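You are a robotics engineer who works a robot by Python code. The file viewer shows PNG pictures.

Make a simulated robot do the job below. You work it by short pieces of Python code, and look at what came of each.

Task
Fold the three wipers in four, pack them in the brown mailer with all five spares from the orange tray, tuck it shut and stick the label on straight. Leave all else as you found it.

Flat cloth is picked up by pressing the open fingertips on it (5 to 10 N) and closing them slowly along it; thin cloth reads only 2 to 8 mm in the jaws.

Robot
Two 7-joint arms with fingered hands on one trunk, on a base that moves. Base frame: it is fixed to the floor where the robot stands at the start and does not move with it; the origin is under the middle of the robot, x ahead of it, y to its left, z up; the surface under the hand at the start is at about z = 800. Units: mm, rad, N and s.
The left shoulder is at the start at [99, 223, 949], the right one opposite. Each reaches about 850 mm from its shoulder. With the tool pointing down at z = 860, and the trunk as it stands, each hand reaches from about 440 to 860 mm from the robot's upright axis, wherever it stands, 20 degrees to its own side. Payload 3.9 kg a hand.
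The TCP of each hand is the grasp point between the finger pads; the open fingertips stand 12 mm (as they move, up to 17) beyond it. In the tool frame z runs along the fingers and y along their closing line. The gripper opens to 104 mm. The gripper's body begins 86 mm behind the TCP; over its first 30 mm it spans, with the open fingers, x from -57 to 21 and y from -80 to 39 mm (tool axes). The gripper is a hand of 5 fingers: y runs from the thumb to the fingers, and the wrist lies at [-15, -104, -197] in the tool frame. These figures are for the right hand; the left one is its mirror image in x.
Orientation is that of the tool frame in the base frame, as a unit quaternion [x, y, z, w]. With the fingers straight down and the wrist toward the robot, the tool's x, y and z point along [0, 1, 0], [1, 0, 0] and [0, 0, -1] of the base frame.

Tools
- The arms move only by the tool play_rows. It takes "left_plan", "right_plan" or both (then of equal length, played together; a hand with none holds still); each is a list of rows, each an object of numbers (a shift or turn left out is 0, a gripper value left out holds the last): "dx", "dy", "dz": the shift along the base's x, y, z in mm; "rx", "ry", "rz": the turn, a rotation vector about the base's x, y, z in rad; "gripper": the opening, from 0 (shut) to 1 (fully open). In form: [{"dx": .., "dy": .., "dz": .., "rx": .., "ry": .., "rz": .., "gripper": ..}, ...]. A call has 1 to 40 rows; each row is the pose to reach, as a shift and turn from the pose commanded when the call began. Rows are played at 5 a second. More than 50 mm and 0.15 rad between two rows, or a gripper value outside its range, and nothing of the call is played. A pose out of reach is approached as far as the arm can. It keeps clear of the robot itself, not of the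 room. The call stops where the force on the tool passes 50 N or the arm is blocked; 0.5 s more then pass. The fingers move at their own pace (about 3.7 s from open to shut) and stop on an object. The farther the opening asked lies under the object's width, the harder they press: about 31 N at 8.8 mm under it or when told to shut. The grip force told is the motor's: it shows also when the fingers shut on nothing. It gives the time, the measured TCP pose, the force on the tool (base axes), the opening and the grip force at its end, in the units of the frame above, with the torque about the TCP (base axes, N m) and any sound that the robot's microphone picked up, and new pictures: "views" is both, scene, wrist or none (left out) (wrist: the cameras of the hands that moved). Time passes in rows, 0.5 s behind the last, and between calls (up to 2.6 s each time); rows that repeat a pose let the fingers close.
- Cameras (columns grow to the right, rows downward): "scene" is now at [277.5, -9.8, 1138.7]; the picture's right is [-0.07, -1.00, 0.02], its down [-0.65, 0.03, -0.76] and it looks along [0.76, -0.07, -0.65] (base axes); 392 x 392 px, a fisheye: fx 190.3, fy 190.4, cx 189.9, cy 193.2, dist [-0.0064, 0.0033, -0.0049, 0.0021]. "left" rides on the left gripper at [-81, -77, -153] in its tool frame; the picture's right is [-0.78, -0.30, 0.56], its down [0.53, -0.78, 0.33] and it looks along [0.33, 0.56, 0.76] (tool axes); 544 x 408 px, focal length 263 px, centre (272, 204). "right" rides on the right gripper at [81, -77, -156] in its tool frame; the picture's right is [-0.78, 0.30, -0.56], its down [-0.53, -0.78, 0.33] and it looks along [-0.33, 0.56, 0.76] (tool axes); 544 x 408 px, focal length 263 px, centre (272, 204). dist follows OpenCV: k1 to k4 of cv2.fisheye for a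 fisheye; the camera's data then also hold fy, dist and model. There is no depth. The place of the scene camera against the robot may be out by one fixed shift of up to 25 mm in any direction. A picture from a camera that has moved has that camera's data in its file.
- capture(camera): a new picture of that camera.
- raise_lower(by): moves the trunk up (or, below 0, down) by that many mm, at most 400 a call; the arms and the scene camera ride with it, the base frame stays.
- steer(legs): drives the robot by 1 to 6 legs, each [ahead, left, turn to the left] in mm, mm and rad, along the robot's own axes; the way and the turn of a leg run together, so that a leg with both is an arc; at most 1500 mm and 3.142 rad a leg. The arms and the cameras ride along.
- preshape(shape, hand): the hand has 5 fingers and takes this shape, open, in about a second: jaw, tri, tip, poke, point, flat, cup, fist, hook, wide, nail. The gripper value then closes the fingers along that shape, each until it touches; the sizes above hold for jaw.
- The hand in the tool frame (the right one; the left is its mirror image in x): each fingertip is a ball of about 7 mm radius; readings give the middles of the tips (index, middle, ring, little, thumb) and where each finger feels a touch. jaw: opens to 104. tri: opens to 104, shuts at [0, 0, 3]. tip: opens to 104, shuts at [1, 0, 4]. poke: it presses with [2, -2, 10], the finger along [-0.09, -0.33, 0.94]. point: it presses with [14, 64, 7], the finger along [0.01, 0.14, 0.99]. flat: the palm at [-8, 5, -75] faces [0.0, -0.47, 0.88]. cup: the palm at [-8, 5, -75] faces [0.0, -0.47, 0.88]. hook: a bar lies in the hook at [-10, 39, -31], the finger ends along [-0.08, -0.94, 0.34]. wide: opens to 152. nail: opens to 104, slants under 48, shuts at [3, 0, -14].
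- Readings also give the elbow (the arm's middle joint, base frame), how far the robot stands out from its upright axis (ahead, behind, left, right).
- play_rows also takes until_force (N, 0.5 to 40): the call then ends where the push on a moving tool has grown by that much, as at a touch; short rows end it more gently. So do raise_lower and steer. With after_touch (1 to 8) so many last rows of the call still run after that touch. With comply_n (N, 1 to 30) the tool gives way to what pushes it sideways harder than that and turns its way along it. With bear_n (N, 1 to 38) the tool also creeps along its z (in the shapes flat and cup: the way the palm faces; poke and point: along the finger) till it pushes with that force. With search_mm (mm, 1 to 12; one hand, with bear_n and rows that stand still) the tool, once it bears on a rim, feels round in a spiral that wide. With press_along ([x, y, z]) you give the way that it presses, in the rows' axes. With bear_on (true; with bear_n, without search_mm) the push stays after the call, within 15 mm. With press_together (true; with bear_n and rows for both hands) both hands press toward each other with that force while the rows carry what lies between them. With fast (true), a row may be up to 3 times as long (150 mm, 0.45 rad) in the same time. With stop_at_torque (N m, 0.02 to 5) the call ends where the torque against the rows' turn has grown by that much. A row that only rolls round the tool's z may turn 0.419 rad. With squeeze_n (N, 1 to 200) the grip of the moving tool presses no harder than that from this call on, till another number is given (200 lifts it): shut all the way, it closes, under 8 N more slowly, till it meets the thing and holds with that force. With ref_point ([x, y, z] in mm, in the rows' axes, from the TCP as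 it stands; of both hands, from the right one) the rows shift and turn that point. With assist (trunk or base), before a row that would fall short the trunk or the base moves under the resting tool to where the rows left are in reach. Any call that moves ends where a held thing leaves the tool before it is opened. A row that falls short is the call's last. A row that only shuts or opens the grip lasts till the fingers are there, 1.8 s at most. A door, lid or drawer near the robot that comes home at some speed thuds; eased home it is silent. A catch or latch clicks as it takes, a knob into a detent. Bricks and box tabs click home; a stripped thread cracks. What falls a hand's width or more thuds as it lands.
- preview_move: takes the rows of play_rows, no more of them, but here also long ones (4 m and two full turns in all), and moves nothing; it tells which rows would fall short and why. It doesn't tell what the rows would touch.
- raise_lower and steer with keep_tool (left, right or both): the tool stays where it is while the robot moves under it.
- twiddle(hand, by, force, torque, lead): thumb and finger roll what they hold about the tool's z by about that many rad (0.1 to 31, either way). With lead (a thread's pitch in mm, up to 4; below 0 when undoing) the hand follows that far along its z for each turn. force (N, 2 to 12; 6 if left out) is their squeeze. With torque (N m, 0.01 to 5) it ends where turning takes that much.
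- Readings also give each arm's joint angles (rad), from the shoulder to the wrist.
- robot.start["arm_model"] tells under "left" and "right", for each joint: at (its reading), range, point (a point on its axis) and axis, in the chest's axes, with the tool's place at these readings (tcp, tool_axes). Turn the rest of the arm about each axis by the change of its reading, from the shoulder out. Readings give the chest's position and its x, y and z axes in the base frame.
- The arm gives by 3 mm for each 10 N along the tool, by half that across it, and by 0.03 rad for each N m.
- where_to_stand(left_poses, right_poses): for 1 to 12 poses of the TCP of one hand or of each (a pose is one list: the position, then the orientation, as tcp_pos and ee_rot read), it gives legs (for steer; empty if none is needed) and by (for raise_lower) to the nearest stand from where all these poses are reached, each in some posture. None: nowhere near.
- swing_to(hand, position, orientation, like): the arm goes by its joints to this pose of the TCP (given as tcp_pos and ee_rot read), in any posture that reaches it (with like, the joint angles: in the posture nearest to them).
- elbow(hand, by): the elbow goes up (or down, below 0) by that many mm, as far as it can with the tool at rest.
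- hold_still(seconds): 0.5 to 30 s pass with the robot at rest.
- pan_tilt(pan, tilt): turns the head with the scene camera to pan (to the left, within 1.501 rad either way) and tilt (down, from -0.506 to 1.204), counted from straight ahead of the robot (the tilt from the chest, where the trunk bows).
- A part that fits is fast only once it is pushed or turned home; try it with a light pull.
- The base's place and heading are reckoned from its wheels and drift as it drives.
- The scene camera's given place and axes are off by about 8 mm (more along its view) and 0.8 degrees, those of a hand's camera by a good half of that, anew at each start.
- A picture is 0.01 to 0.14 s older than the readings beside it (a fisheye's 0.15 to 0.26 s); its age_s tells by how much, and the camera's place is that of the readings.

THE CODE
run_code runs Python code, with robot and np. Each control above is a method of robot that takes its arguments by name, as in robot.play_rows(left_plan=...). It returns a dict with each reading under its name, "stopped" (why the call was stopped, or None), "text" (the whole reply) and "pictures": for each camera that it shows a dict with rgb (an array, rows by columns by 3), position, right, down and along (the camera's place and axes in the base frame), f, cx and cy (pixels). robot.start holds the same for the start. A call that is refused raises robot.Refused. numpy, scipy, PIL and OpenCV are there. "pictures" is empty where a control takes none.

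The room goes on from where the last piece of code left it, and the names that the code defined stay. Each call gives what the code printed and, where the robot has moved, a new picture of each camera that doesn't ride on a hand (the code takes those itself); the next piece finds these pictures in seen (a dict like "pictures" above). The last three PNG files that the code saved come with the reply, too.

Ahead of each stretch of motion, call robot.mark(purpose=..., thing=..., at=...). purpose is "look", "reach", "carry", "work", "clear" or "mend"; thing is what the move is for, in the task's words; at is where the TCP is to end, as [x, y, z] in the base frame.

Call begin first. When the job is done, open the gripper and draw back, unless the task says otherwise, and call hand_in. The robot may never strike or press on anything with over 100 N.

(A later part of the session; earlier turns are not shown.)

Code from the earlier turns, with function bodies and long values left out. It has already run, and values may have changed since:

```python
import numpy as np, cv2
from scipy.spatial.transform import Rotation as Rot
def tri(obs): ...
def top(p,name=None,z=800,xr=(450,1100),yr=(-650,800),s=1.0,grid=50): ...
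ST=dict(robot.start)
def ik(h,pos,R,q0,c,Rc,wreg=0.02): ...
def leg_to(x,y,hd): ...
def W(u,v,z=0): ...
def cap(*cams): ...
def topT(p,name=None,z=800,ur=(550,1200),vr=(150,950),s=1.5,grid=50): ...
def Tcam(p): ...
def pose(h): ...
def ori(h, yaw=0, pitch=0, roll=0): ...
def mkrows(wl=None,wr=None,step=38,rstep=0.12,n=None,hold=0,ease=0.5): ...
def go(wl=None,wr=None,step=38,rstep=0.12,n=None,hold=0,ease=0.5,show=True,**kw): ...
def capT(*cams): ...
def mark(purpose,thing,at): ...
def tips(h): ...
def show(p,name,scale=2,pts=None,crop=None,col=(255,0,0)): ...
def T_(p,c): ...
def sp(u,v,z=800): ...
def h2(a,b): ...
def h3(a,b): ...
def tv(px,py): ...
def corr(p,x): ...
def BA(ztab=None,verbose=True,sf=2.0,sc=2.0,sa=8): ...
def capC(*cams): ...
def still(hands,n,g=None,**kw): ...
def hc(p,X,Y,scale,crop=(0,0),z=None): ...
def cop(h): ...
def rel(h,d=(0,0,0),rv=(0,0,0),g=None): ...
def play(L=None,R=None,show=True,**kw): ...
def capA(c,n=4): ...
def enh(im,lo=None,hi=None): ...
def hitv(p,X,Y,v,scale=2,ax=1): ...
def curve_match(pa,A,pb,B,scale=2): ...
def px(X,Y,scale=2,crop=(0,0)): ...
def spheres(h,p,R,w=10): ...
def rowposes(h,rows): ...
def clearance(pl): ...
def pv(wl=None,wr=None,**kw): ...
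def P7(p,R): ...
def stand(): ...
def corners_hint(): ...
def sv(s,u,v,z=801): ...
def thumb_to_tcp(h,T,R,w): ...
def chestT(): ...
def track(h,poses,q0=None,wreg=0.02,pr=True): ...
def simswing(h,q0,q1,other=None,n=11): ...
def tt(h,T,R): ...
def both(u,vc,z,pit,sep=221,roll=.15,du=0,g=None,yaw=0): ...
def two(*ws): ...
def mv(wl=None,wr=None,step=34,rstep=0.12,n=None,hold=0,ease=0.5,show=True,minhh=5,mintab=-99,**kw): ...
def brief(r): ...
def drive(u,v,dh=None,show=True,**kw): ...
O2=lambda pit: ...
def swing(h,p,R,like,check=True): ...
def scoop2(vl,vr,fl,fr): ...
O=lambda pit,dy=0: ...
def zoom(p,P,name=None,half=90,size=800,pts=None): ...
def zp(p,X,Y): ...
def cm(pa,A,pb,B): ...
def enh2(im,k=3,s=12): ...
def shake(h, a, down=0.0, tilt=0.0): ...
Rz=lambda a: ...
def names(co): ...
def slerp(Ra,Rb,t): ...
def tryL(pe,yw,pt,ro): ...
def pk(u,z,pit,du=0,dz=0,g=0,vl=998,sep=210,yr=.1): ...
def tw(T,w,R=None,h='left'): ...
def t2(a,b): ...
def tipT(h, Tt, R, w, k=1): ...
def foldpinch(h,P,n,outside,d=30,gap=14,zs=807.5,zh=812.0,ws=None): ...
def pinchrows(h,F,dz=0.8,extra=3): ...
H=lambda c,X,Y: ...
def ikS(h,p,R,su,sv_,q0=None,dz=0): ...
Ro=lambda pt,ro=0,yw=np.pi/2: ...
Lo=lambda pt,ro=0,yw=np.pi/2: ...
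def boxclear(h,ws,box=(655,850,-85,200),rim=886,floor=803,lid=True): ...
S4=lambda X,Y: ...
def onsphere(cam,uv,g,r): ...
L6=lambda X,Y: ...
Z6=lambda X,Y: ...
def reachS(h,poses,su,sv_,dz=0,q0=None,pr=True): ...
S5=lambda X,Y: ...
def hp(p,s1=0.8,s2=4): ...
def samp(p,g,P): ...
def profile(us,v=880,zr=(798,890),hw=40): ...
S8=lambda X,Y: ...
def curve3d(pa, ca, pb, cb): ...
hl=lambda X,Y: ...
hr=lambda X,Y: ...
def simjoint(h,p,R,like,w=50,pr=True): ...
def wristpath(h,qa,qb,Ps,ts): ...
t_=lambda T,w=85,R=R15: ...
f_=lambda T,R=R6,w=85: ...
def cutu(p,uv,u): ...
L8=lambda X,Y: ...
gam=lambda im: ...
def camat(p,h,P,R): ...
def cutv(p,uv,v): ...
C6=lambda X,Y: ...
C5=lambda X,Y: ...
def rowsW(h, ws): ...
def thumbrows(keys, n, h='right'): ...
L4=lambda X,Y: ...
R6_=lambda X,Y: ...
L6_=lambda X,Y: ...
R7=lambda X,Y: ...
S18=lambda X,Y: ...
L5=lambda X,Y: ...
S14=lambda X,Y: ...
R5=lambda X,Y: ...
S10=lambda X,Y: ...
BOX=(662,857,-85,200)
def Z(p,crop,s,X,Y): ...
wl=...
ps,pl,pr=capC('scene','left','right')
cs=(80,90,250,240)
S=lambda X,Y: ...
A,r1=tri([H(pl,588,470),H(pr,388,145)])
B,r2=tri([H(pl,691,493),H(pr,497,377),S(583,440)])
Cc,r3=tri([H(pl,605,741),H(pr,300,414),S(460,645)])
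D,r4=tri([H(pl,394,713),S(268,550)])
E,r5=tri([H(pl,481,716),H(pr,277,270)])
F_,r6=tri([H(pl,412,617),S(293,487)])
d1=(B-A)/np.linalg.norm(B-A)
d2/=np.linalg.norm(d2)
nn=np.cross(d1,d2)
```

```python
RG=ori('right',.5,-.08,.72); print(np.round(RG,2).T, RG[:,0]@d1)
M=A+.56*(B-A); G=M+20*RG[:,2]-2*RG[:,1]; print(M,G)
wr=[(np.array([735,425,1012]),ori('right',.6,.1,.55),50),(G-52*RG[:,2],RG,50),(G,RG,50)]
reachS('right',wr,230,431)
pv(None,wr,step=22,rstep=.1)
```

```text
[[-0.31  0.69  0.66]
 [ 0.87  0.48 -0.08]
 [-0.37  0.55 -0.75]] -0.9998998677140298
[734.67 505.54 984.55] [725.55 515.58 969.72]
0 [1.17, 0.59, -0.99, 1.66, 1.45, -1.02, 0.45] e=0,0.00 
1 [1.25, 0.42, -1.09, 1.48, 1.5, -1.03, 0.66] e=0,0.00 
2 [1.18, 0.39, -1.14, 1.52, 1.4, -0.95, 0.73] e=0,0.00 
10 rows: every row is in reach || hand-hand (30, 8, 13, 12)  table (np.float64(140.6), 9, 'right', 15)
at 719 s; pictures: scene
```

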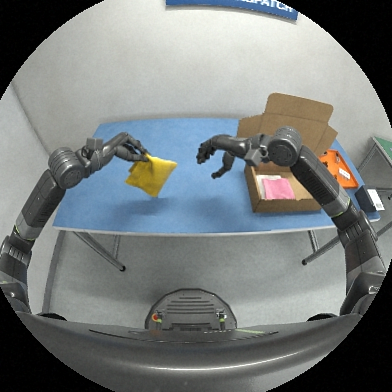

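```python
mark('reach','yellow wiper',G)
mv(None,wr,step=22,rstep=.1)
ps,pl,pr=capC('scene','left','right')
show(ps,'a.png',6,crop=(80,90,250,240)); show(pl,'b.png',2); show(pr,'c.png',2)
```

```text
10 rows hand-hand (30, 8, 13, 12)  table (np.float64(140.6), 9, 'right', 15)
t=722.5 stopped=None
 L uvz[ 719.45  555.52 1009.7 ] z^[0.19, -0.66, -0.73] y^[0.97, 0.0, 0.25] F[ 0.4   0.06 -0.6 ] w=0.0 g=31.1 q=[0.7, 0.9, -0.6, 2.1, 0.9, -0.9, 1.1]
 R uvz[723.13 515.3  971.2 ] z^[-0.36, 0.55, -0.75] y^[0.88, 0.48, -0.08] F[-0.04 -0.41  1.  ] w=48.3 g=0.0 q=[1.0, 0.3, -0.9, 1.6, 1.2, -1.1, 0.7]
at 723 s; pictures: scene, a.png, b.png, c.png
```

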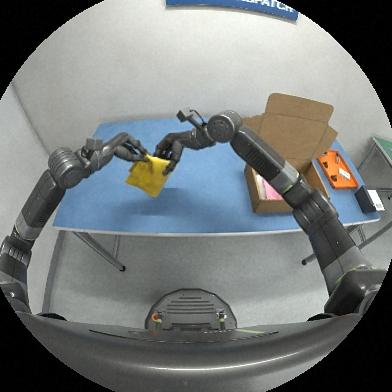

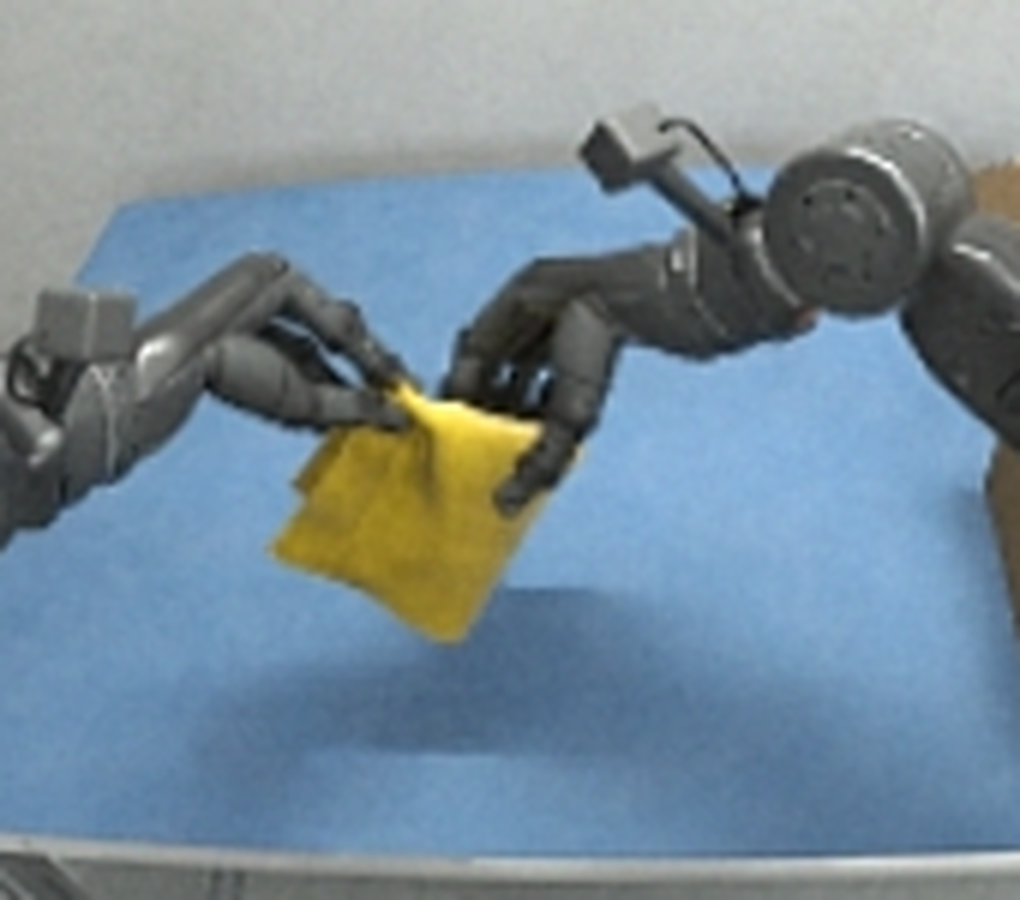

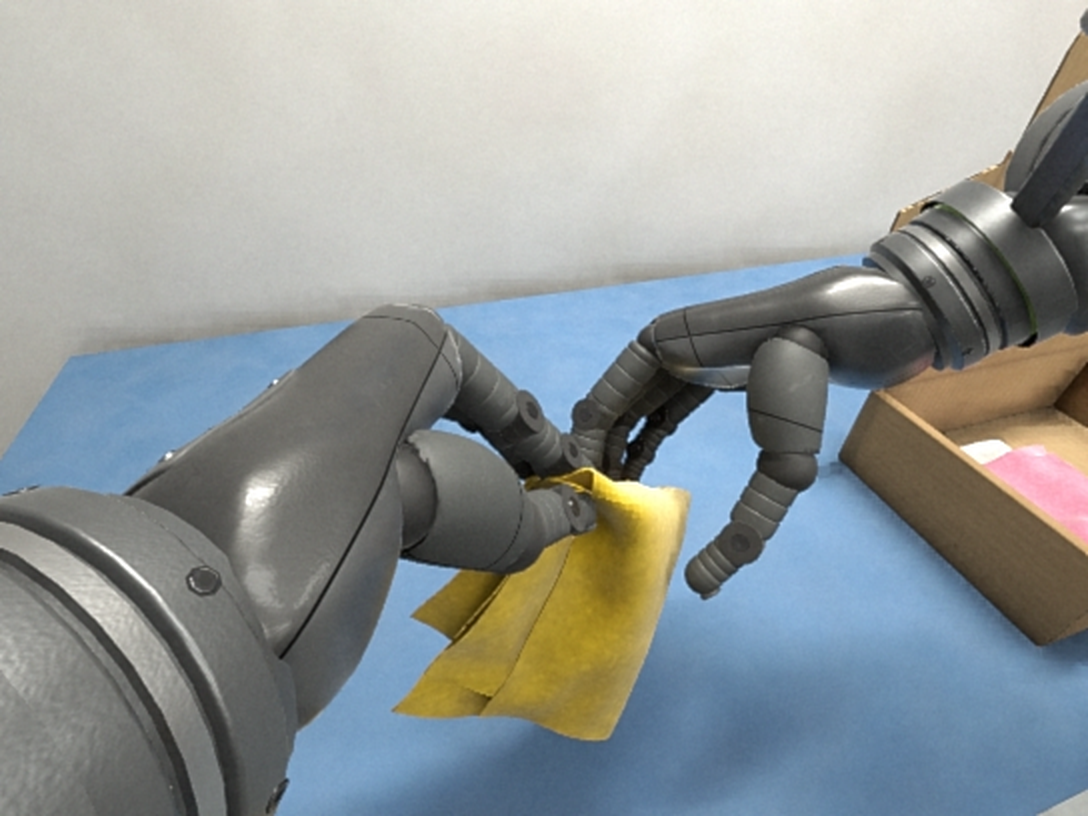

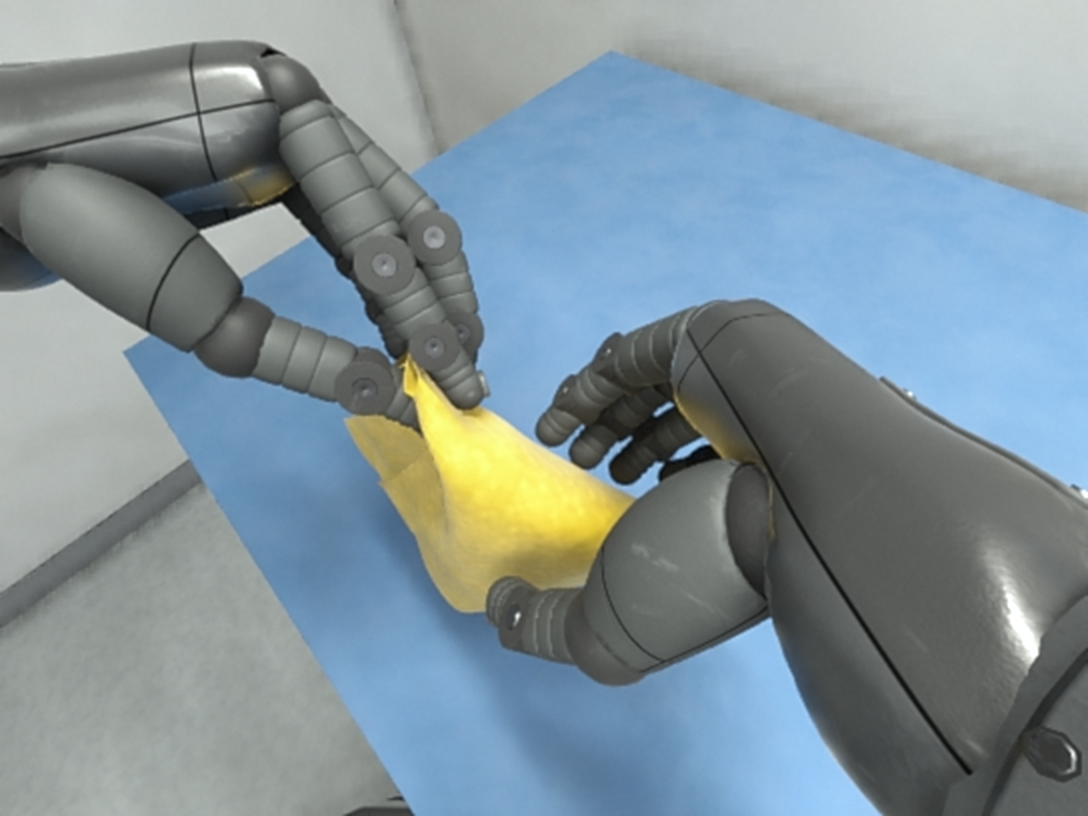

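```python
mark('reach','yellow wiper',pose('right')[0])
r=play(None,[rel('right',g=0)]*2); print(ST['right_grip_width'],ST['right_gripper_force'])
pL,RL_=pose('left'); pR,RR_=pose('right')
def rigid(ang,shift,ax,c):
    Q=Rot.from_rotvec(np.array(ax)*ang).as_matrix()
    return (c+Q@(pL-c)+shift,Q@RL_,None),(c+Q@(pR-c)+shift,Q@RR_,None)
ax=RR_[:,1]*-1; c=(pL+pR)/2
for ang in (.5,-.5):
    a_,b_=rigid(ang,np.zeros(3),ax,c); print(ang,np.round(b_[1][:,2],2),np.round(a_[1][:,2],2))
ps,pl,pr=capC('scene','left','right')
show(ps,'a.png',6,crop=(80,90,250,240)); show(pl,'b.png',2); show(pr,'c.png',2)
```

```text
t=725.3 stopped=None
 L uvz[ 719.3   555.19 1009.2 ] z^[0.18, -0.66, -0.73] y^[0.97, 0.0, 0.24] F[-0.34 -1.07 -1.4 ] w=0.0 g=30.9 q=[0.7, 0.9, -0.6, 2.1, 0.9, -0.9, 1.1]
 R uvz[723.51 515.46 971.5 ] z^[-0.36, 0.55, -0.75] y^[0.88, 0.48, -0.08] F[0.61 0.6  1.9 ] w=0.0 g=31.4 q=[1.0, 0.3, -0.9, 1.5, 1.2, -1.1, 0.7]
  > left_mean force: [0.22, -0.29, -0.86]
  > right_mean force: [0.08, -0.03, 1.24]
0.0 31.4
0.5 [-0.17  0.15 -0.97] [ 0.34 -0.88 -0.32]
-0.5 [-0.47  0.81 -0.35] [-0.04 -0.29 -0.96]
at 726 s; pictures: scene, a.png, b.png, c.png
```

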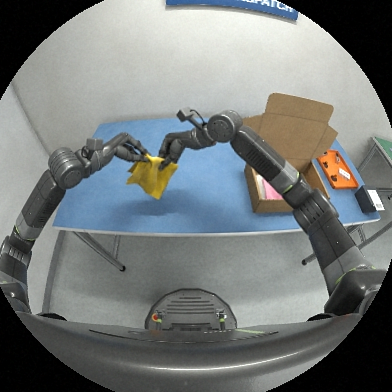

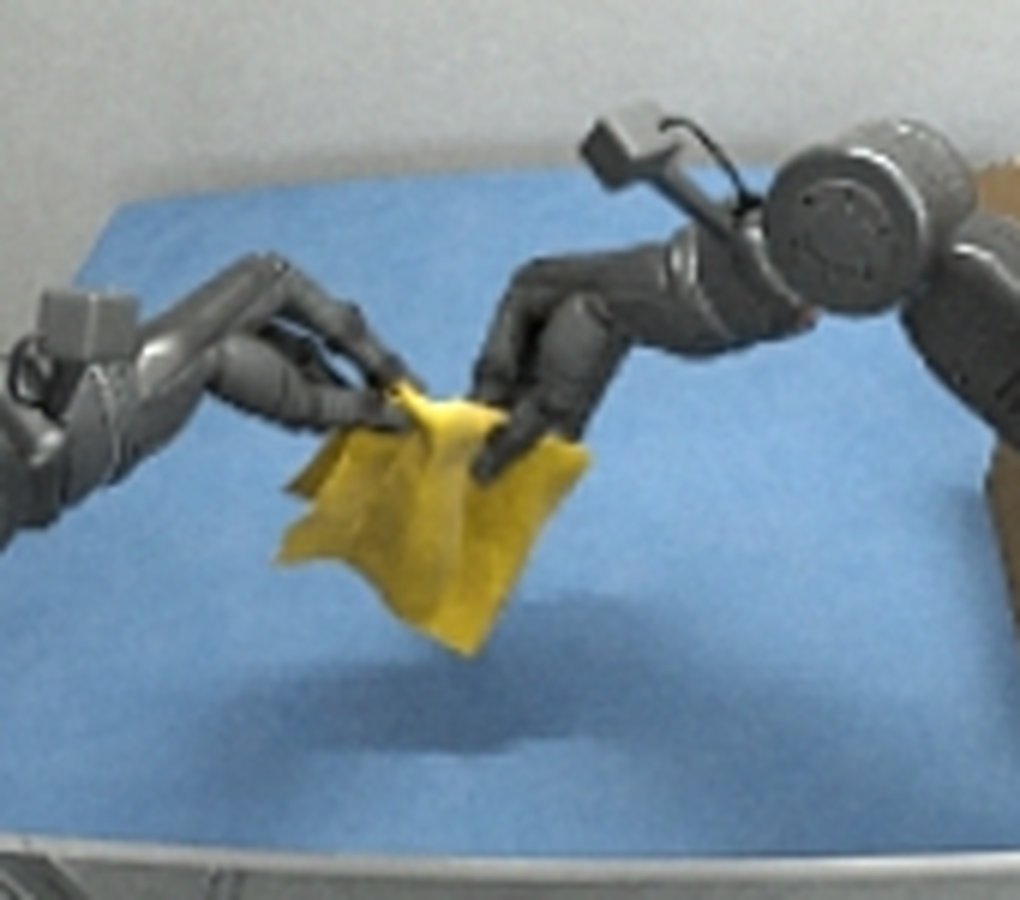

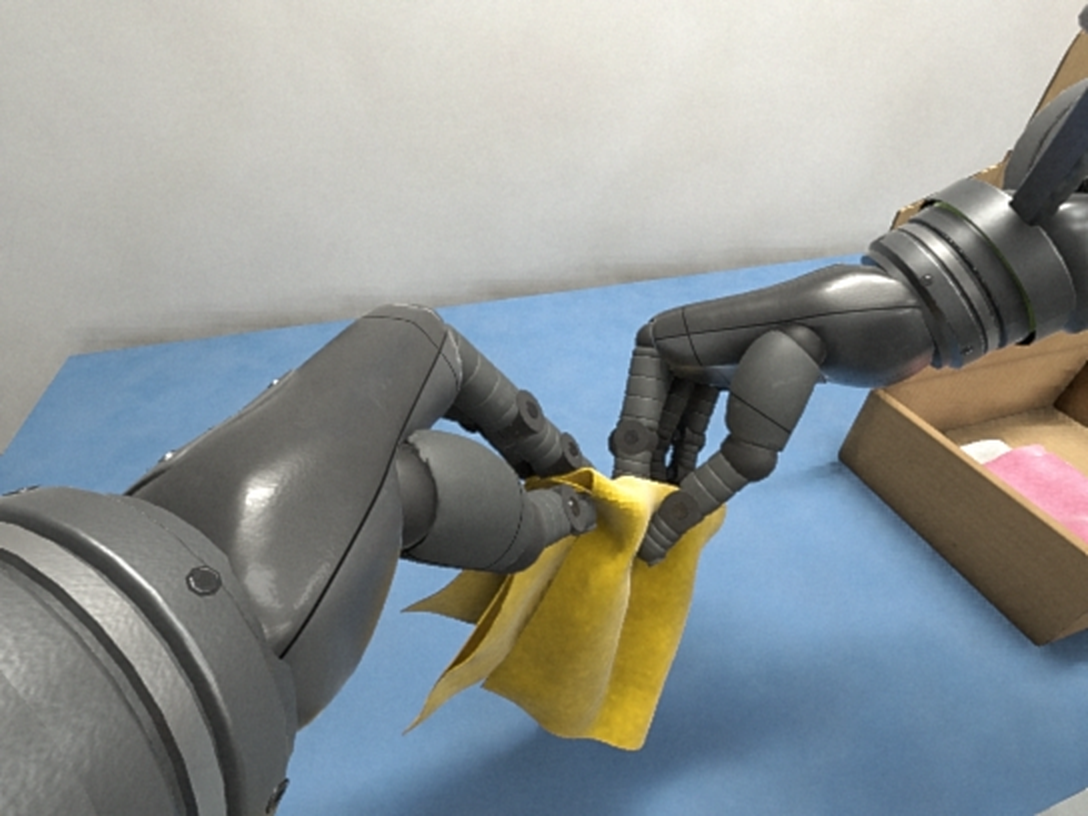

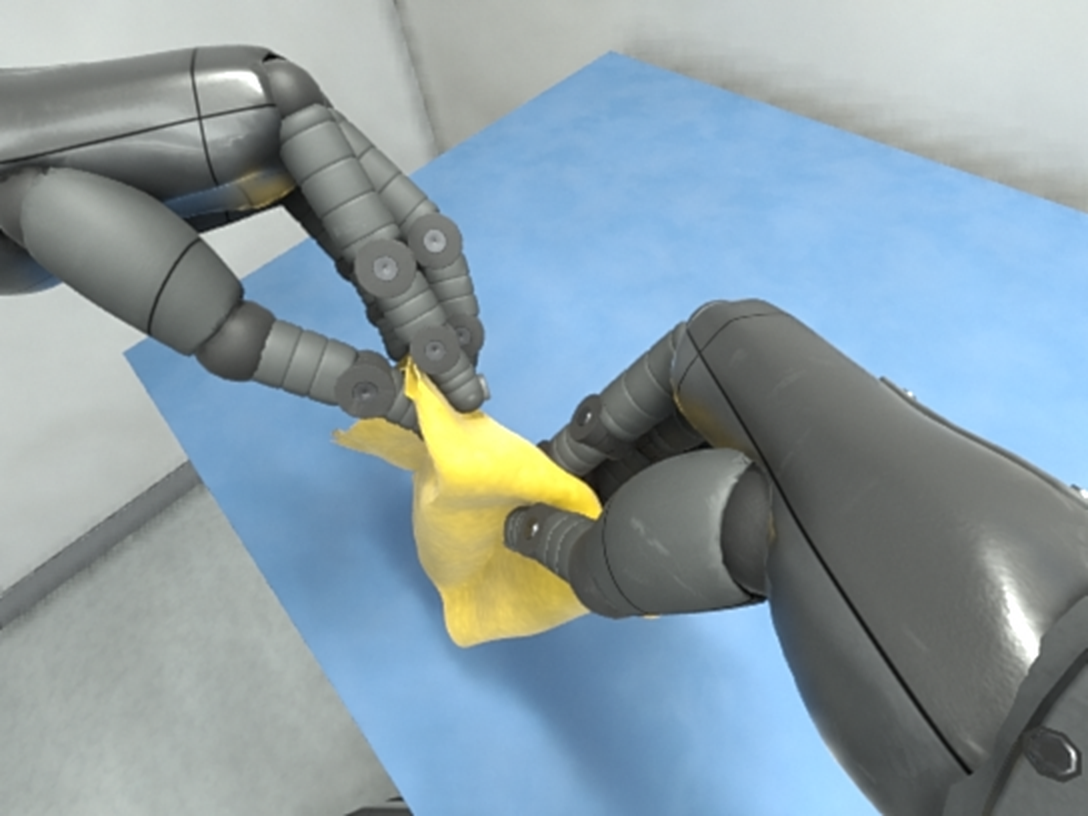

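```python
sh=np.array([0,-45,0.])
k=[rigid(.55*t,sh*t,ax,c) for t in (.33,.66,1)]
wl=[a for a,b in k]; wr=[b for a,b in k]
reachS('left',wl,230,431); reachS('right',wr,230,431)
mark('carry','yellow wiper',wr[-1][0])
mv(wl,wr,step=20,rstep=.09)
pL2,RL2=pose('left'); zl=RL2[:,2]
mark('clear','yellow wiper',pL2-70*zl+np.array([0,10,25]))
rows=[rel('left',g=20),rel('left',g=34),rel('left',g=44),rel('left',-2*zl,g=44),rel('left',-10*zl+[0,0,3],g=44),rel('left',-24*zl+[0,0,8],g=44),rel('left',-46*zl+[0,4,16],g=44),rel('left',-70*zl+[0,10,25],g=44)]
r=play(rows,None)
ps,pl,pr=capC('scene','left','right')
show(ps,'a.png',6,crop=(100,90,270,240)); show(pl,'b.png',2); show(pr,'c.png',2)
```

```text
0 [0.48, 0.8, -0.51, 2.12, 0.77, -0.69, 1.09] e=0,0.00 
1 [0.32, 0.7, -0.43, 2.1, 0.71, -0.5, 1.05] e=0,0.00 
2 [0.23, 0.6, -0.43, 2.04, 0.69, -0.27, 1.0] e=0,0.00 
0 [1.27, 0.41, -1.2, 1.58, 1.3, -1.05, 0.78] e=0,0.00 
1 [1.4, 0.42, -1.32, 1.63, 1.25, -1.1, 0.83] e=0,0.00 
2 [1.51, 0.41, -1.43, 1.67, 1.19, -1.17, 0.86] e=0,0.00 
7 rows hand-hand (29, 0, 16, 12)  table (np.float64(137.4), 6, 'left', 3)
t=728.3 stopped=None
 L uvz[714.8 516.1 997.3] z^[0.35, -0.9, -0.27] y^[0.87, 0.21, 0.44] F[-0.17 -0.23 -0.8 ] w=0.0 g=31.2 q=[0.2, 0.6, -0.5, 2.0, 0.6, -0.3, 1.1]
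 R uvz[728.34 464.18 983.9 ] z^[-0.15, 0.12, -0.98] y^[0.88, 0.47, -0.08] F[0.17 0.23 0.7 ] w=0.0 g=31.0 q=[1.3, 0.3, -1.1, 1.7, 1.0, -1.4, 0.8]
t=731.9 stopped=None
 L uvz[ 690.36  588.76 1042.3 ] z^[0.35, -0.9, -0.27] y^[0.87, 0.21, 0.44] F[ 0.48  0.18 -0.5 ] w=42.8 g=0.0 q=[0.2, 0.9, -0.3, 2.2, 0.8, -0.2, 1.2]
 R uvz[728.28 463.87 983.6 ] z^[-0.15, 0.12, -0.98] y^[0.88, 0.47, -0.08] F[-0.   -0.61  0.3 ] w=0.0 g=31.5 q=[1.3, 0.3, -1.1, 1.7, 1.0, -1.4, 0.7]
at 732 s; pictures: scene, a.png, b.png, c.png
```

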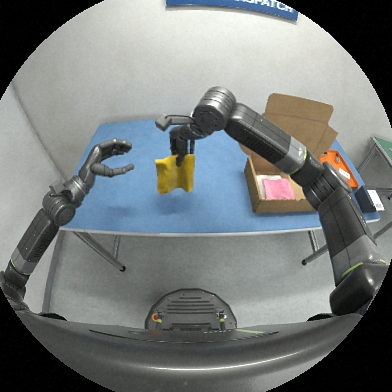

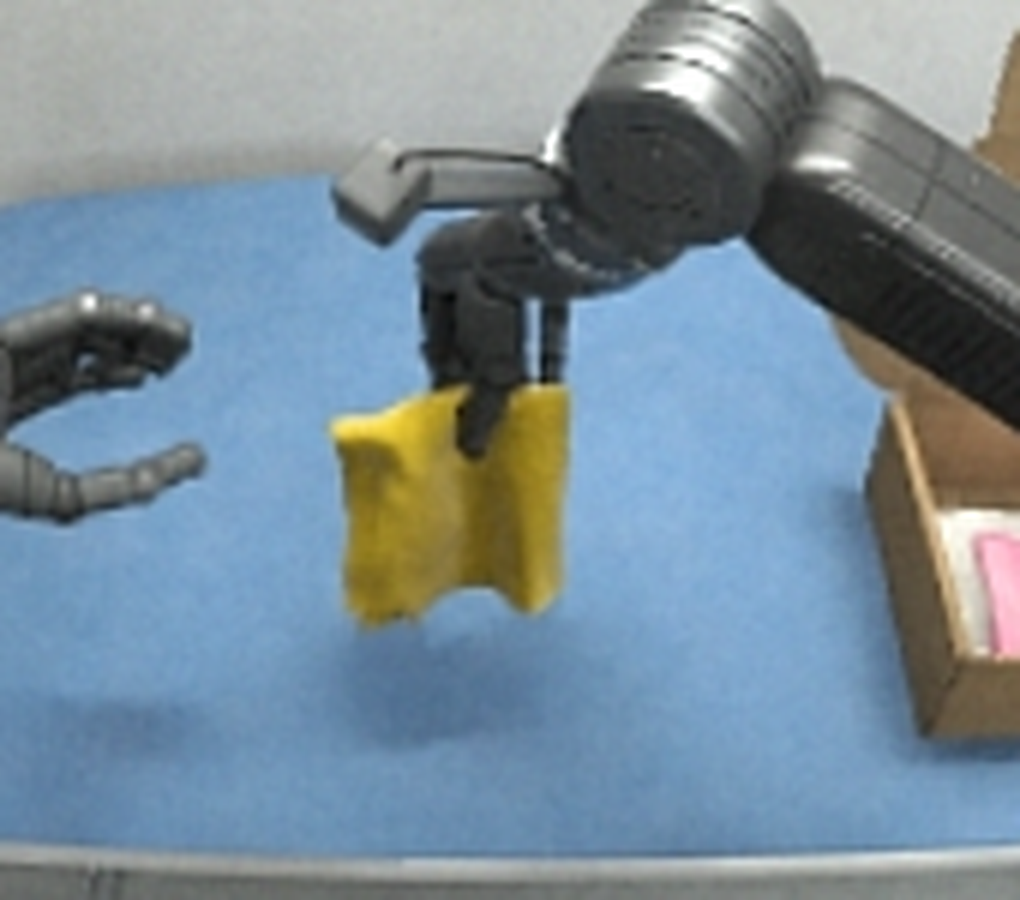

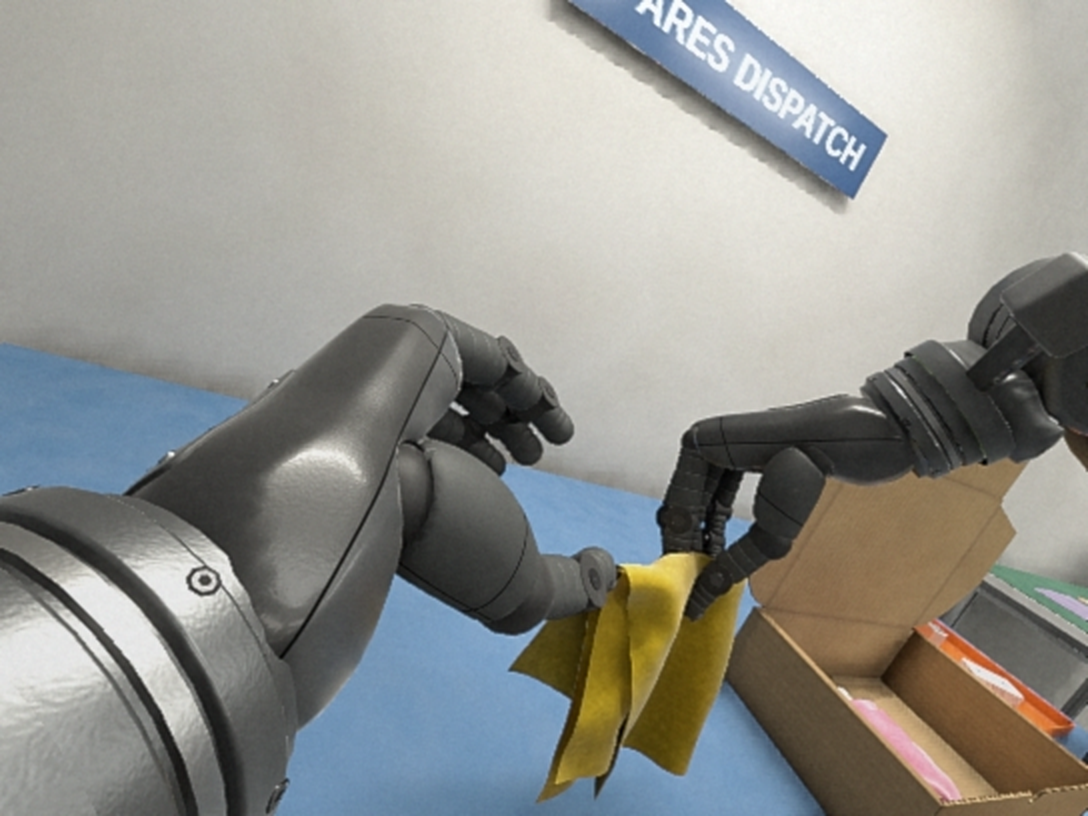

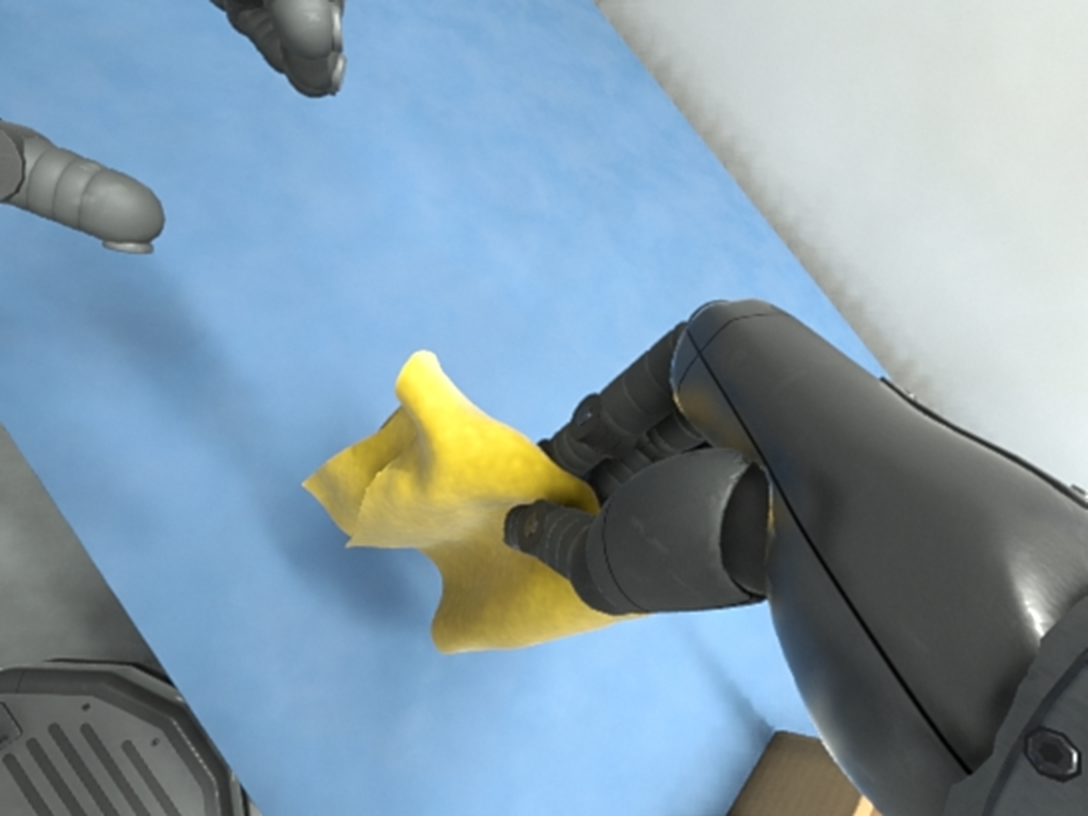

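```python
cs=(100,90,270,240); S=lambda X,Y:(ps,*Z(ps,cs,6,X,Y))
pR,RR_=pose('right')
for n_,obs in dict(A=[H(pr,420,352),H(pl,622,567),S(333,430)],D=[H(pr,304,484),H(pl,538,802)],E=[H(pr,347,546),H(pl,596,797)],C=[H(pr,440,652),H(pl,685,774),S(533,615)],B=[H(pl,748,578),S(567,387)],M=[H(pr,440,580),H(pl,622,745),S(475,587)]).items():
    p_,r_=tri(obs); print(n_,np.round(p_),np.round(RR_.T@(p_-pR)),np.round(r_,1))
```

```text
A [715. 529. 999.] [65. 18. -6.] [2.7 1.1 2.6]
D [681. 535. 881.] [ 66.   0. 116.] [0.3 0.3]
E [682. 500. 881.] [ 35. -16. 112.] [0.9 0.9]
C [688. 435. 886.] [-23. -42.  99.] [2.4 1.3 1.2]
B [735. 419. 997.] [-40. -17. -20.] [3.8 3.8]
M [709. 464. 881.] [ -8.  -9. 104.] [6.3 3.2 3.5]
at 732 s; pictures: none, as the robot has not moved
```

```python
yw=1.55; ro=-.09
path=[((745,365,978),ori('right',1.05,.05,.02),None),((764,265,957),Ro(.1,ro,yw),None),((766,195,943),Ro(.15,ro,yw),None),((766,155,920),Ro(.25,ro,yw),None),((766,122,886),Ro(.33,ro,yw),None),((765,97,862),Ro(.4,ro,yw),None),((764,77,850),Ro(.45,ro,yw),None)]
print(boxclear('right',path,box=BOX)); reachS('right',path,230,431)
mark('carry','yellow wiper',path[-1][0])
mv(None,path,step=24,rstep=.11)
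ps,pl,pr=capC('scene','left','right')
show(ps,'a.png',6,crop=(220,80,360,240)); show(pl,'b.png',4,crop=(340,220,544,408)); show(pr,'c.png',2)
```

```text
[(79, 'dust', 5), (34, 'dust', 8), (32, 'dust', 8), (32, 'dust', 8), (32, 'dust', 8), (33, 'dust', 8), (34, 'dust', 8)]
0 [1.3, 0.65, -1.16, 1.65, 1.44, -1.11, -0.12] e=0,0.00 
1 [1.22, 0.73, -1.03, 1.36, 1.83, -1.3, -1.07] e=0,0.00 
2 [1.15, 0.82, -0.95, 1.25, 1.91, -1.37, -1.27] e=0,0.00 
3 [1.05, 0.82, -0.82, 1.1, 1.97, -1.45, -1.45] e=0,0.00 
4 [0.98, 0.77, -0.73, 0.89, 1.99, -1.53, -1.64] e=0,0.00 
5 [0.99, 0.71, -0.67, 0.65, 1.98, -1.63, -1.81] e=0,0.00 
6 [1.08, 0.63, -0.59, 0.34, 1.88, -1.75, -1.99] e=0,0.00 
23 rows hand-hand (109, 0, 12, 7)  table (np.float64(35.1), 22, 'right', 16)
t=738.4 stopped=None
 L uvz[ 690.14  587.61 1042.1 ] z^[0.35, -0.9, -0.27] y^[0.87, 0.21, 0.44] F[ 0.64  0.41 -0.3 ] w=42.8 g=0.0 q=[0.2, 0.9, -0.3, 2.2, 0.8, -0.2, 1.2]
 R uvz[763.73  76.82 850.  ] z^[0.1, 0.43, -0.9] y^[0.02, 0.9, 0.43] F[ 0.92 -0.06  0.5 ] w=0.0 g=30.5 q=[1.1, 0.7, -0.7, 0.4, 2.0, -1.7, -2.0]
at 739 s; pictures: scene, a.png, b.png, c.png
```

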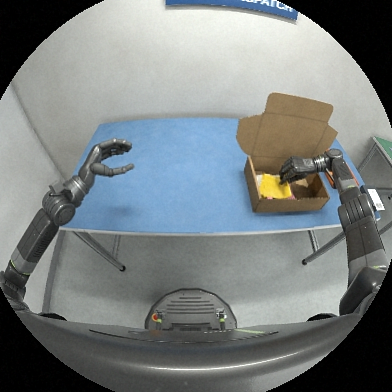

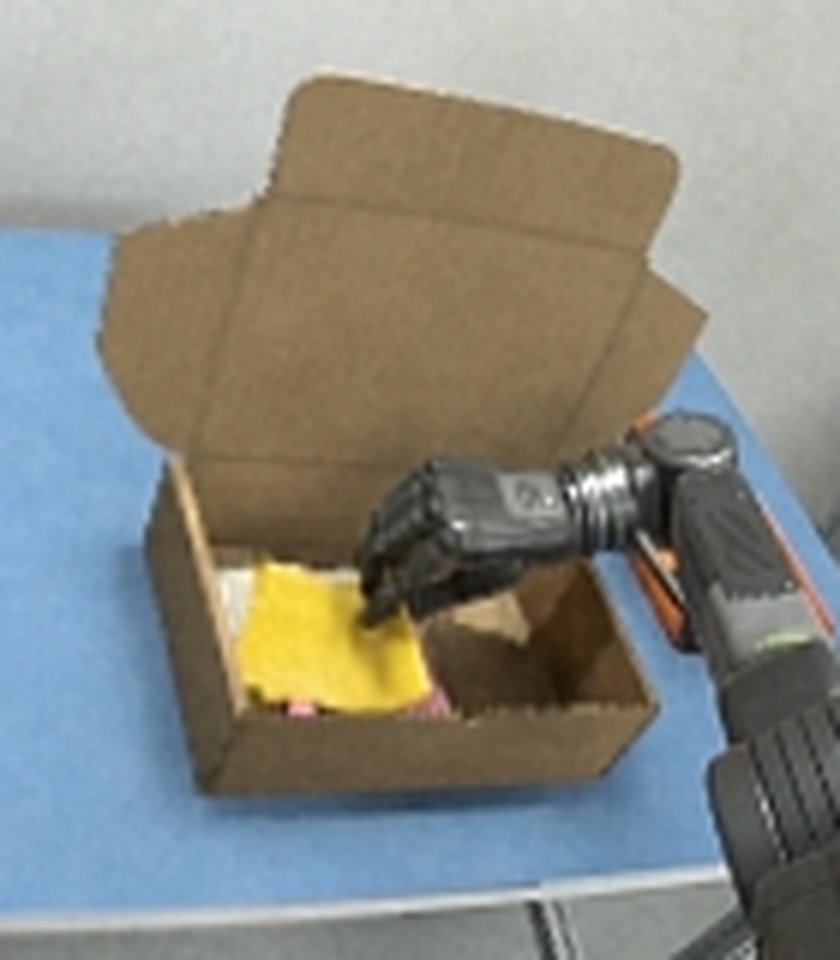

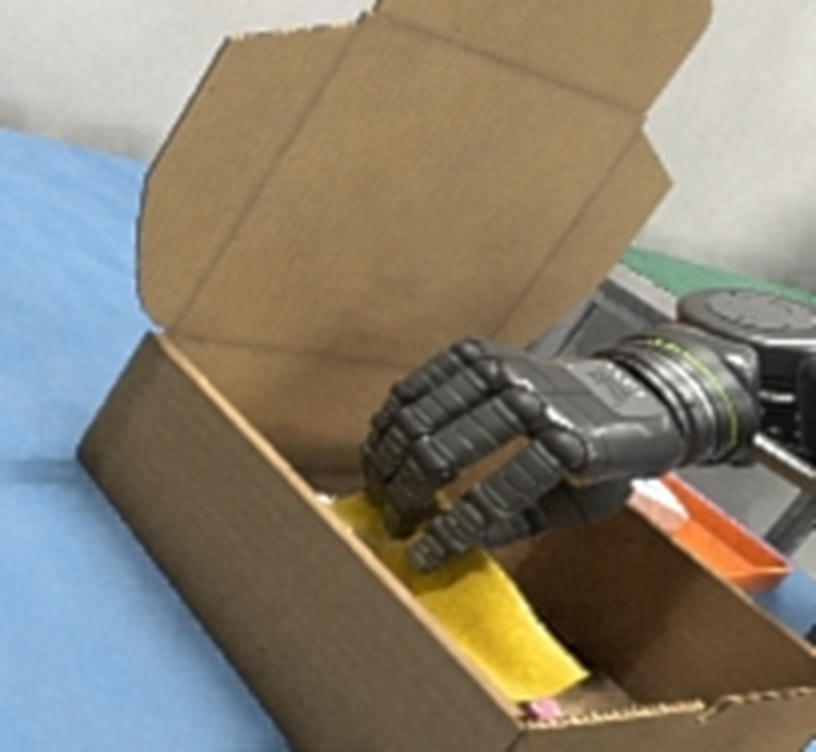

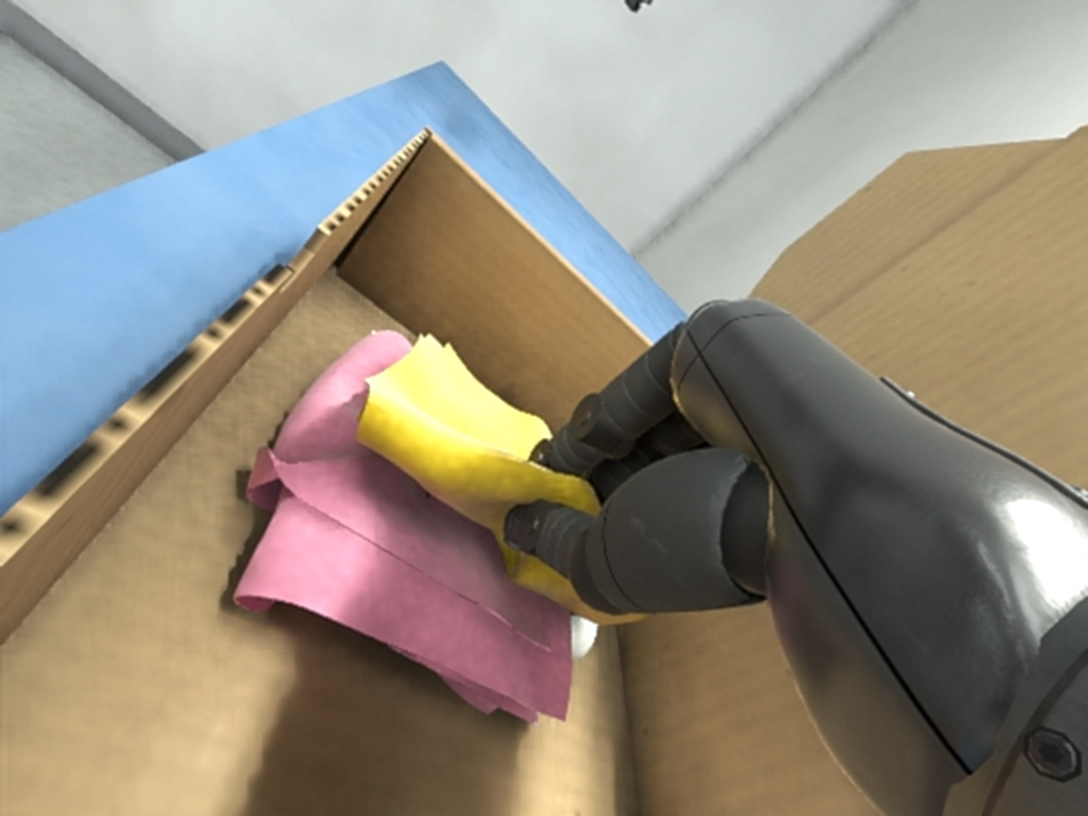

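```python
p0,R0=pose('right')
ws=[((763,71,847),R0,0),((762,66,845),R0,0),((762,66,845),R0,16),((762,66,845),R0,24),((762,66,845),R0,24),((761,59,845),R0,26),((759,49,848),Ro(.44,ro,1.53),26),((757,37,853),Ro(.42,ro,1.5),26),((755,25,861),Ro(.39,ro,1.47),26),((752,15,875),Ro(.36,ro,1.44),26),((749,10,900),Ro(.33,ro,1.4),26),((745,8,930),Ro(.3,ro,1.35),26),((740,8,958),Ro(.28,ro,1.3),26)]
print(boxclear('right',ws,box=BOX))
rows=rowsW('right',ws); t=robot.preview_move(right_plan=rows)['text']; print([l for l in t.split('\n') if 'fingertips at' not in l])
if 'every row is in reach' in t:
    mark('clear','yellow wiper',ws[-1][0]); r=play(None,rows)
    ps,pl,pr=capC('scene','left','right')
    show(ps,'a.png',6,crop=(220,80,360,240)); top(pr,'b.png',832,(640,880),(-100,220),3.2,50); show(pr,'c.png',2)
```

```text
[(31, 'right', 4), (28, 'right', 4), (28, 'right', 4), (28, 'right', 4), (28, 'right', 4), (27, 'right', 4), (26, 'right', 5), (26, 'right', 5), (32, 'right', 18), (33, 'right', 18), (49, 'dust', 15), (52, 'dust', 15), (56, 'dust', 15)]
['every row is in reach']
t=745.6 stopped=None
 L uvz[ 690.01  587.18 1042.2 ] z^[0.35, -0.9, -0.27] y^[0.87, 0.21, 0.44] F[ 0.15  0.33 -0.5 ] w=42.8 g=0.0 q=[0.2, 0.9, -0.3, 2.2, 0.8, -0.2, 1.2]
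 R uvz[739.09   8.39 958.4 ] z^[0.16, 0.24, -0.96] y^[0.25, 0.93, 0.28] F[ 0.87 -0.37  0.2 ] w=27.2 g=0.1 q=[1.0, 1.1, -0.7, 1.0, 2.0, -1.5, -1.5]
at 746 s; pictures: scene, a.png, b.png, c.png
```

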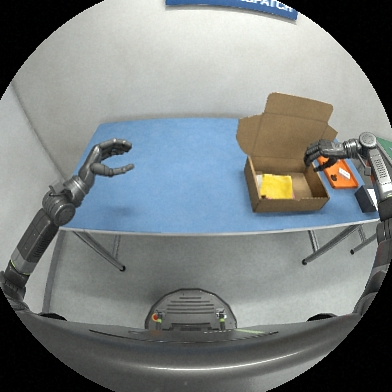

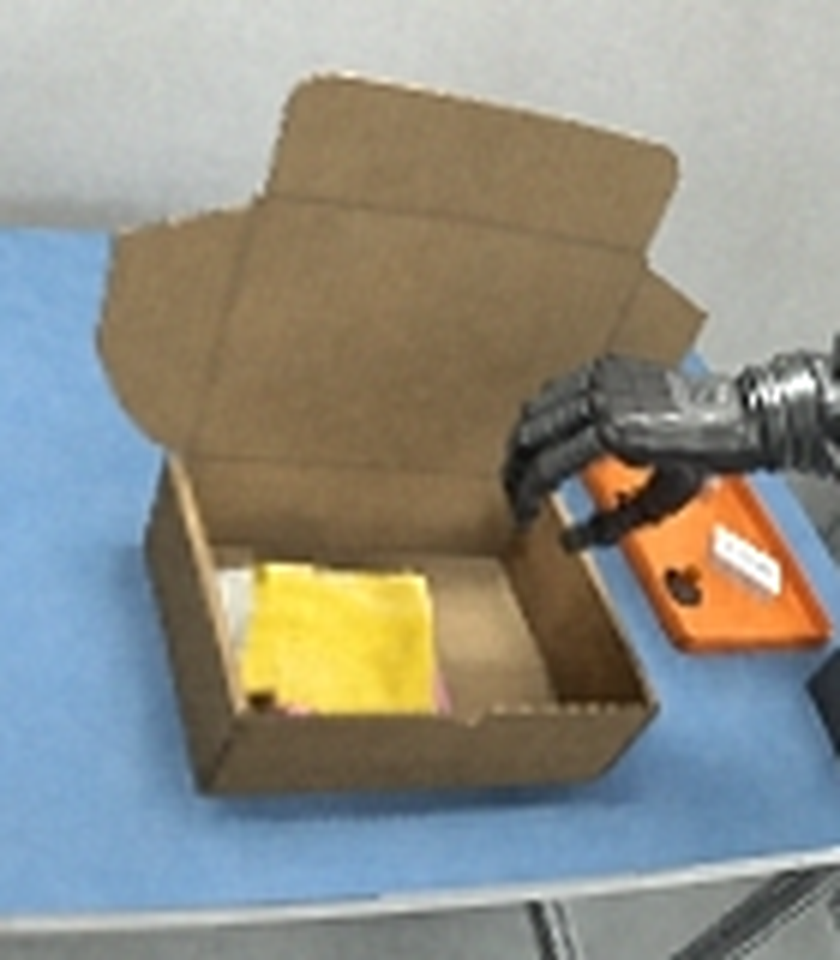

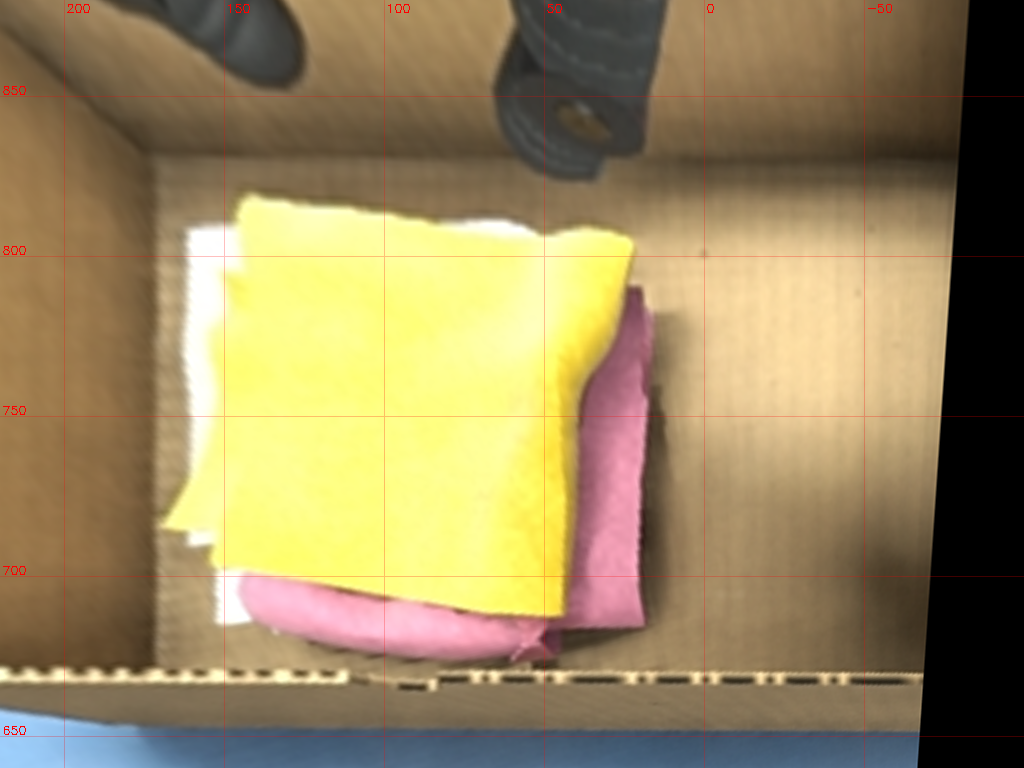

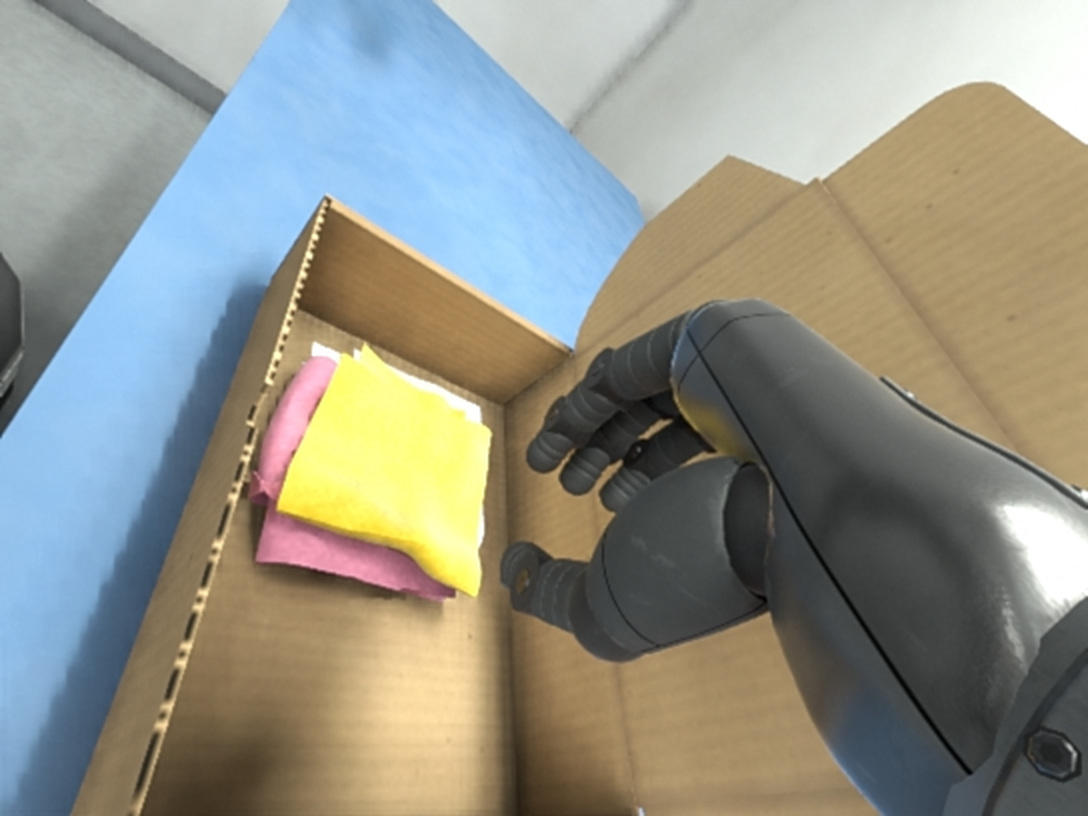

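```python
wl=[((640,680,1040),ori('left',.35,.45,.85),43),((590,775,1020),ori('left',.55,.5,.4),43)]
reachS('left',wl,230,431)
pv(wl,None)
for su,sv_ in [(330,-60),(340,-120),(380,-100)]:
  for dz in (0,-100):
    o=reachS('right',[((1000,-260,815),ori('right',.7,.3,0)),((1000,-380,815),ori('right',.5,.3,0)),((830,-250,815),ori('right',0,0,0)),((760,-35,815),ori('right',.3,0,0)),((760,-35,960),ori('right',.3,0,0)),((640,-430,900),ori('right',0,1.2,0))],su,sv_,dz,pr=False)
    print(su,sv_,dz,[(round(e),float(round(er,2))) for q,e,er in o])
```

```text
0 [0.17, 0.79, 0.24, 1.94, 1.87, -1.16, -0.05] e=0,0.00 
1 [-0.15, 0.88, 0.61, 1.98, 1.91, -1.27, -0.43] e=0,0.00 
9 rows: every row is in reach || hand-hand (545, 0, 16, 9)  table (np.float64(191.1), 0, 'left', 3)
330 -60 0 [(0, 0.0), (0, 0.0), (0, 0.0), (0, 0.0), (0, 0.0), (0, 0.0)]
330 -60 -100 [(0, 0.0), (0, 0.0), (0, 0.0), (0, 0.0), (0, 0.0), (0, 0.0)]
340 -120 0 [(0, 0.0), (0, 0.0), (0, 0.0), (0, 0.0), (0, 0.0), (0, 0.0)]
340 -120 -100 [(0, 0.0), (0, 0.0), (0, 0.0), (0, 0.0), (0, 0.0), (0, 0.0)]
380 -100 0 [(0, 0.0), (0, 0.0), (0, 0.0), (0, 0.0), (0, 0.0), (0, 0.0)]
380 -100 -100 [(0, 0.0), (0, 0.0), (0, 0.0), (0, 0.0), (0, 0.0), (17, 0.42)]
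at 746 s; pictures: scene
```

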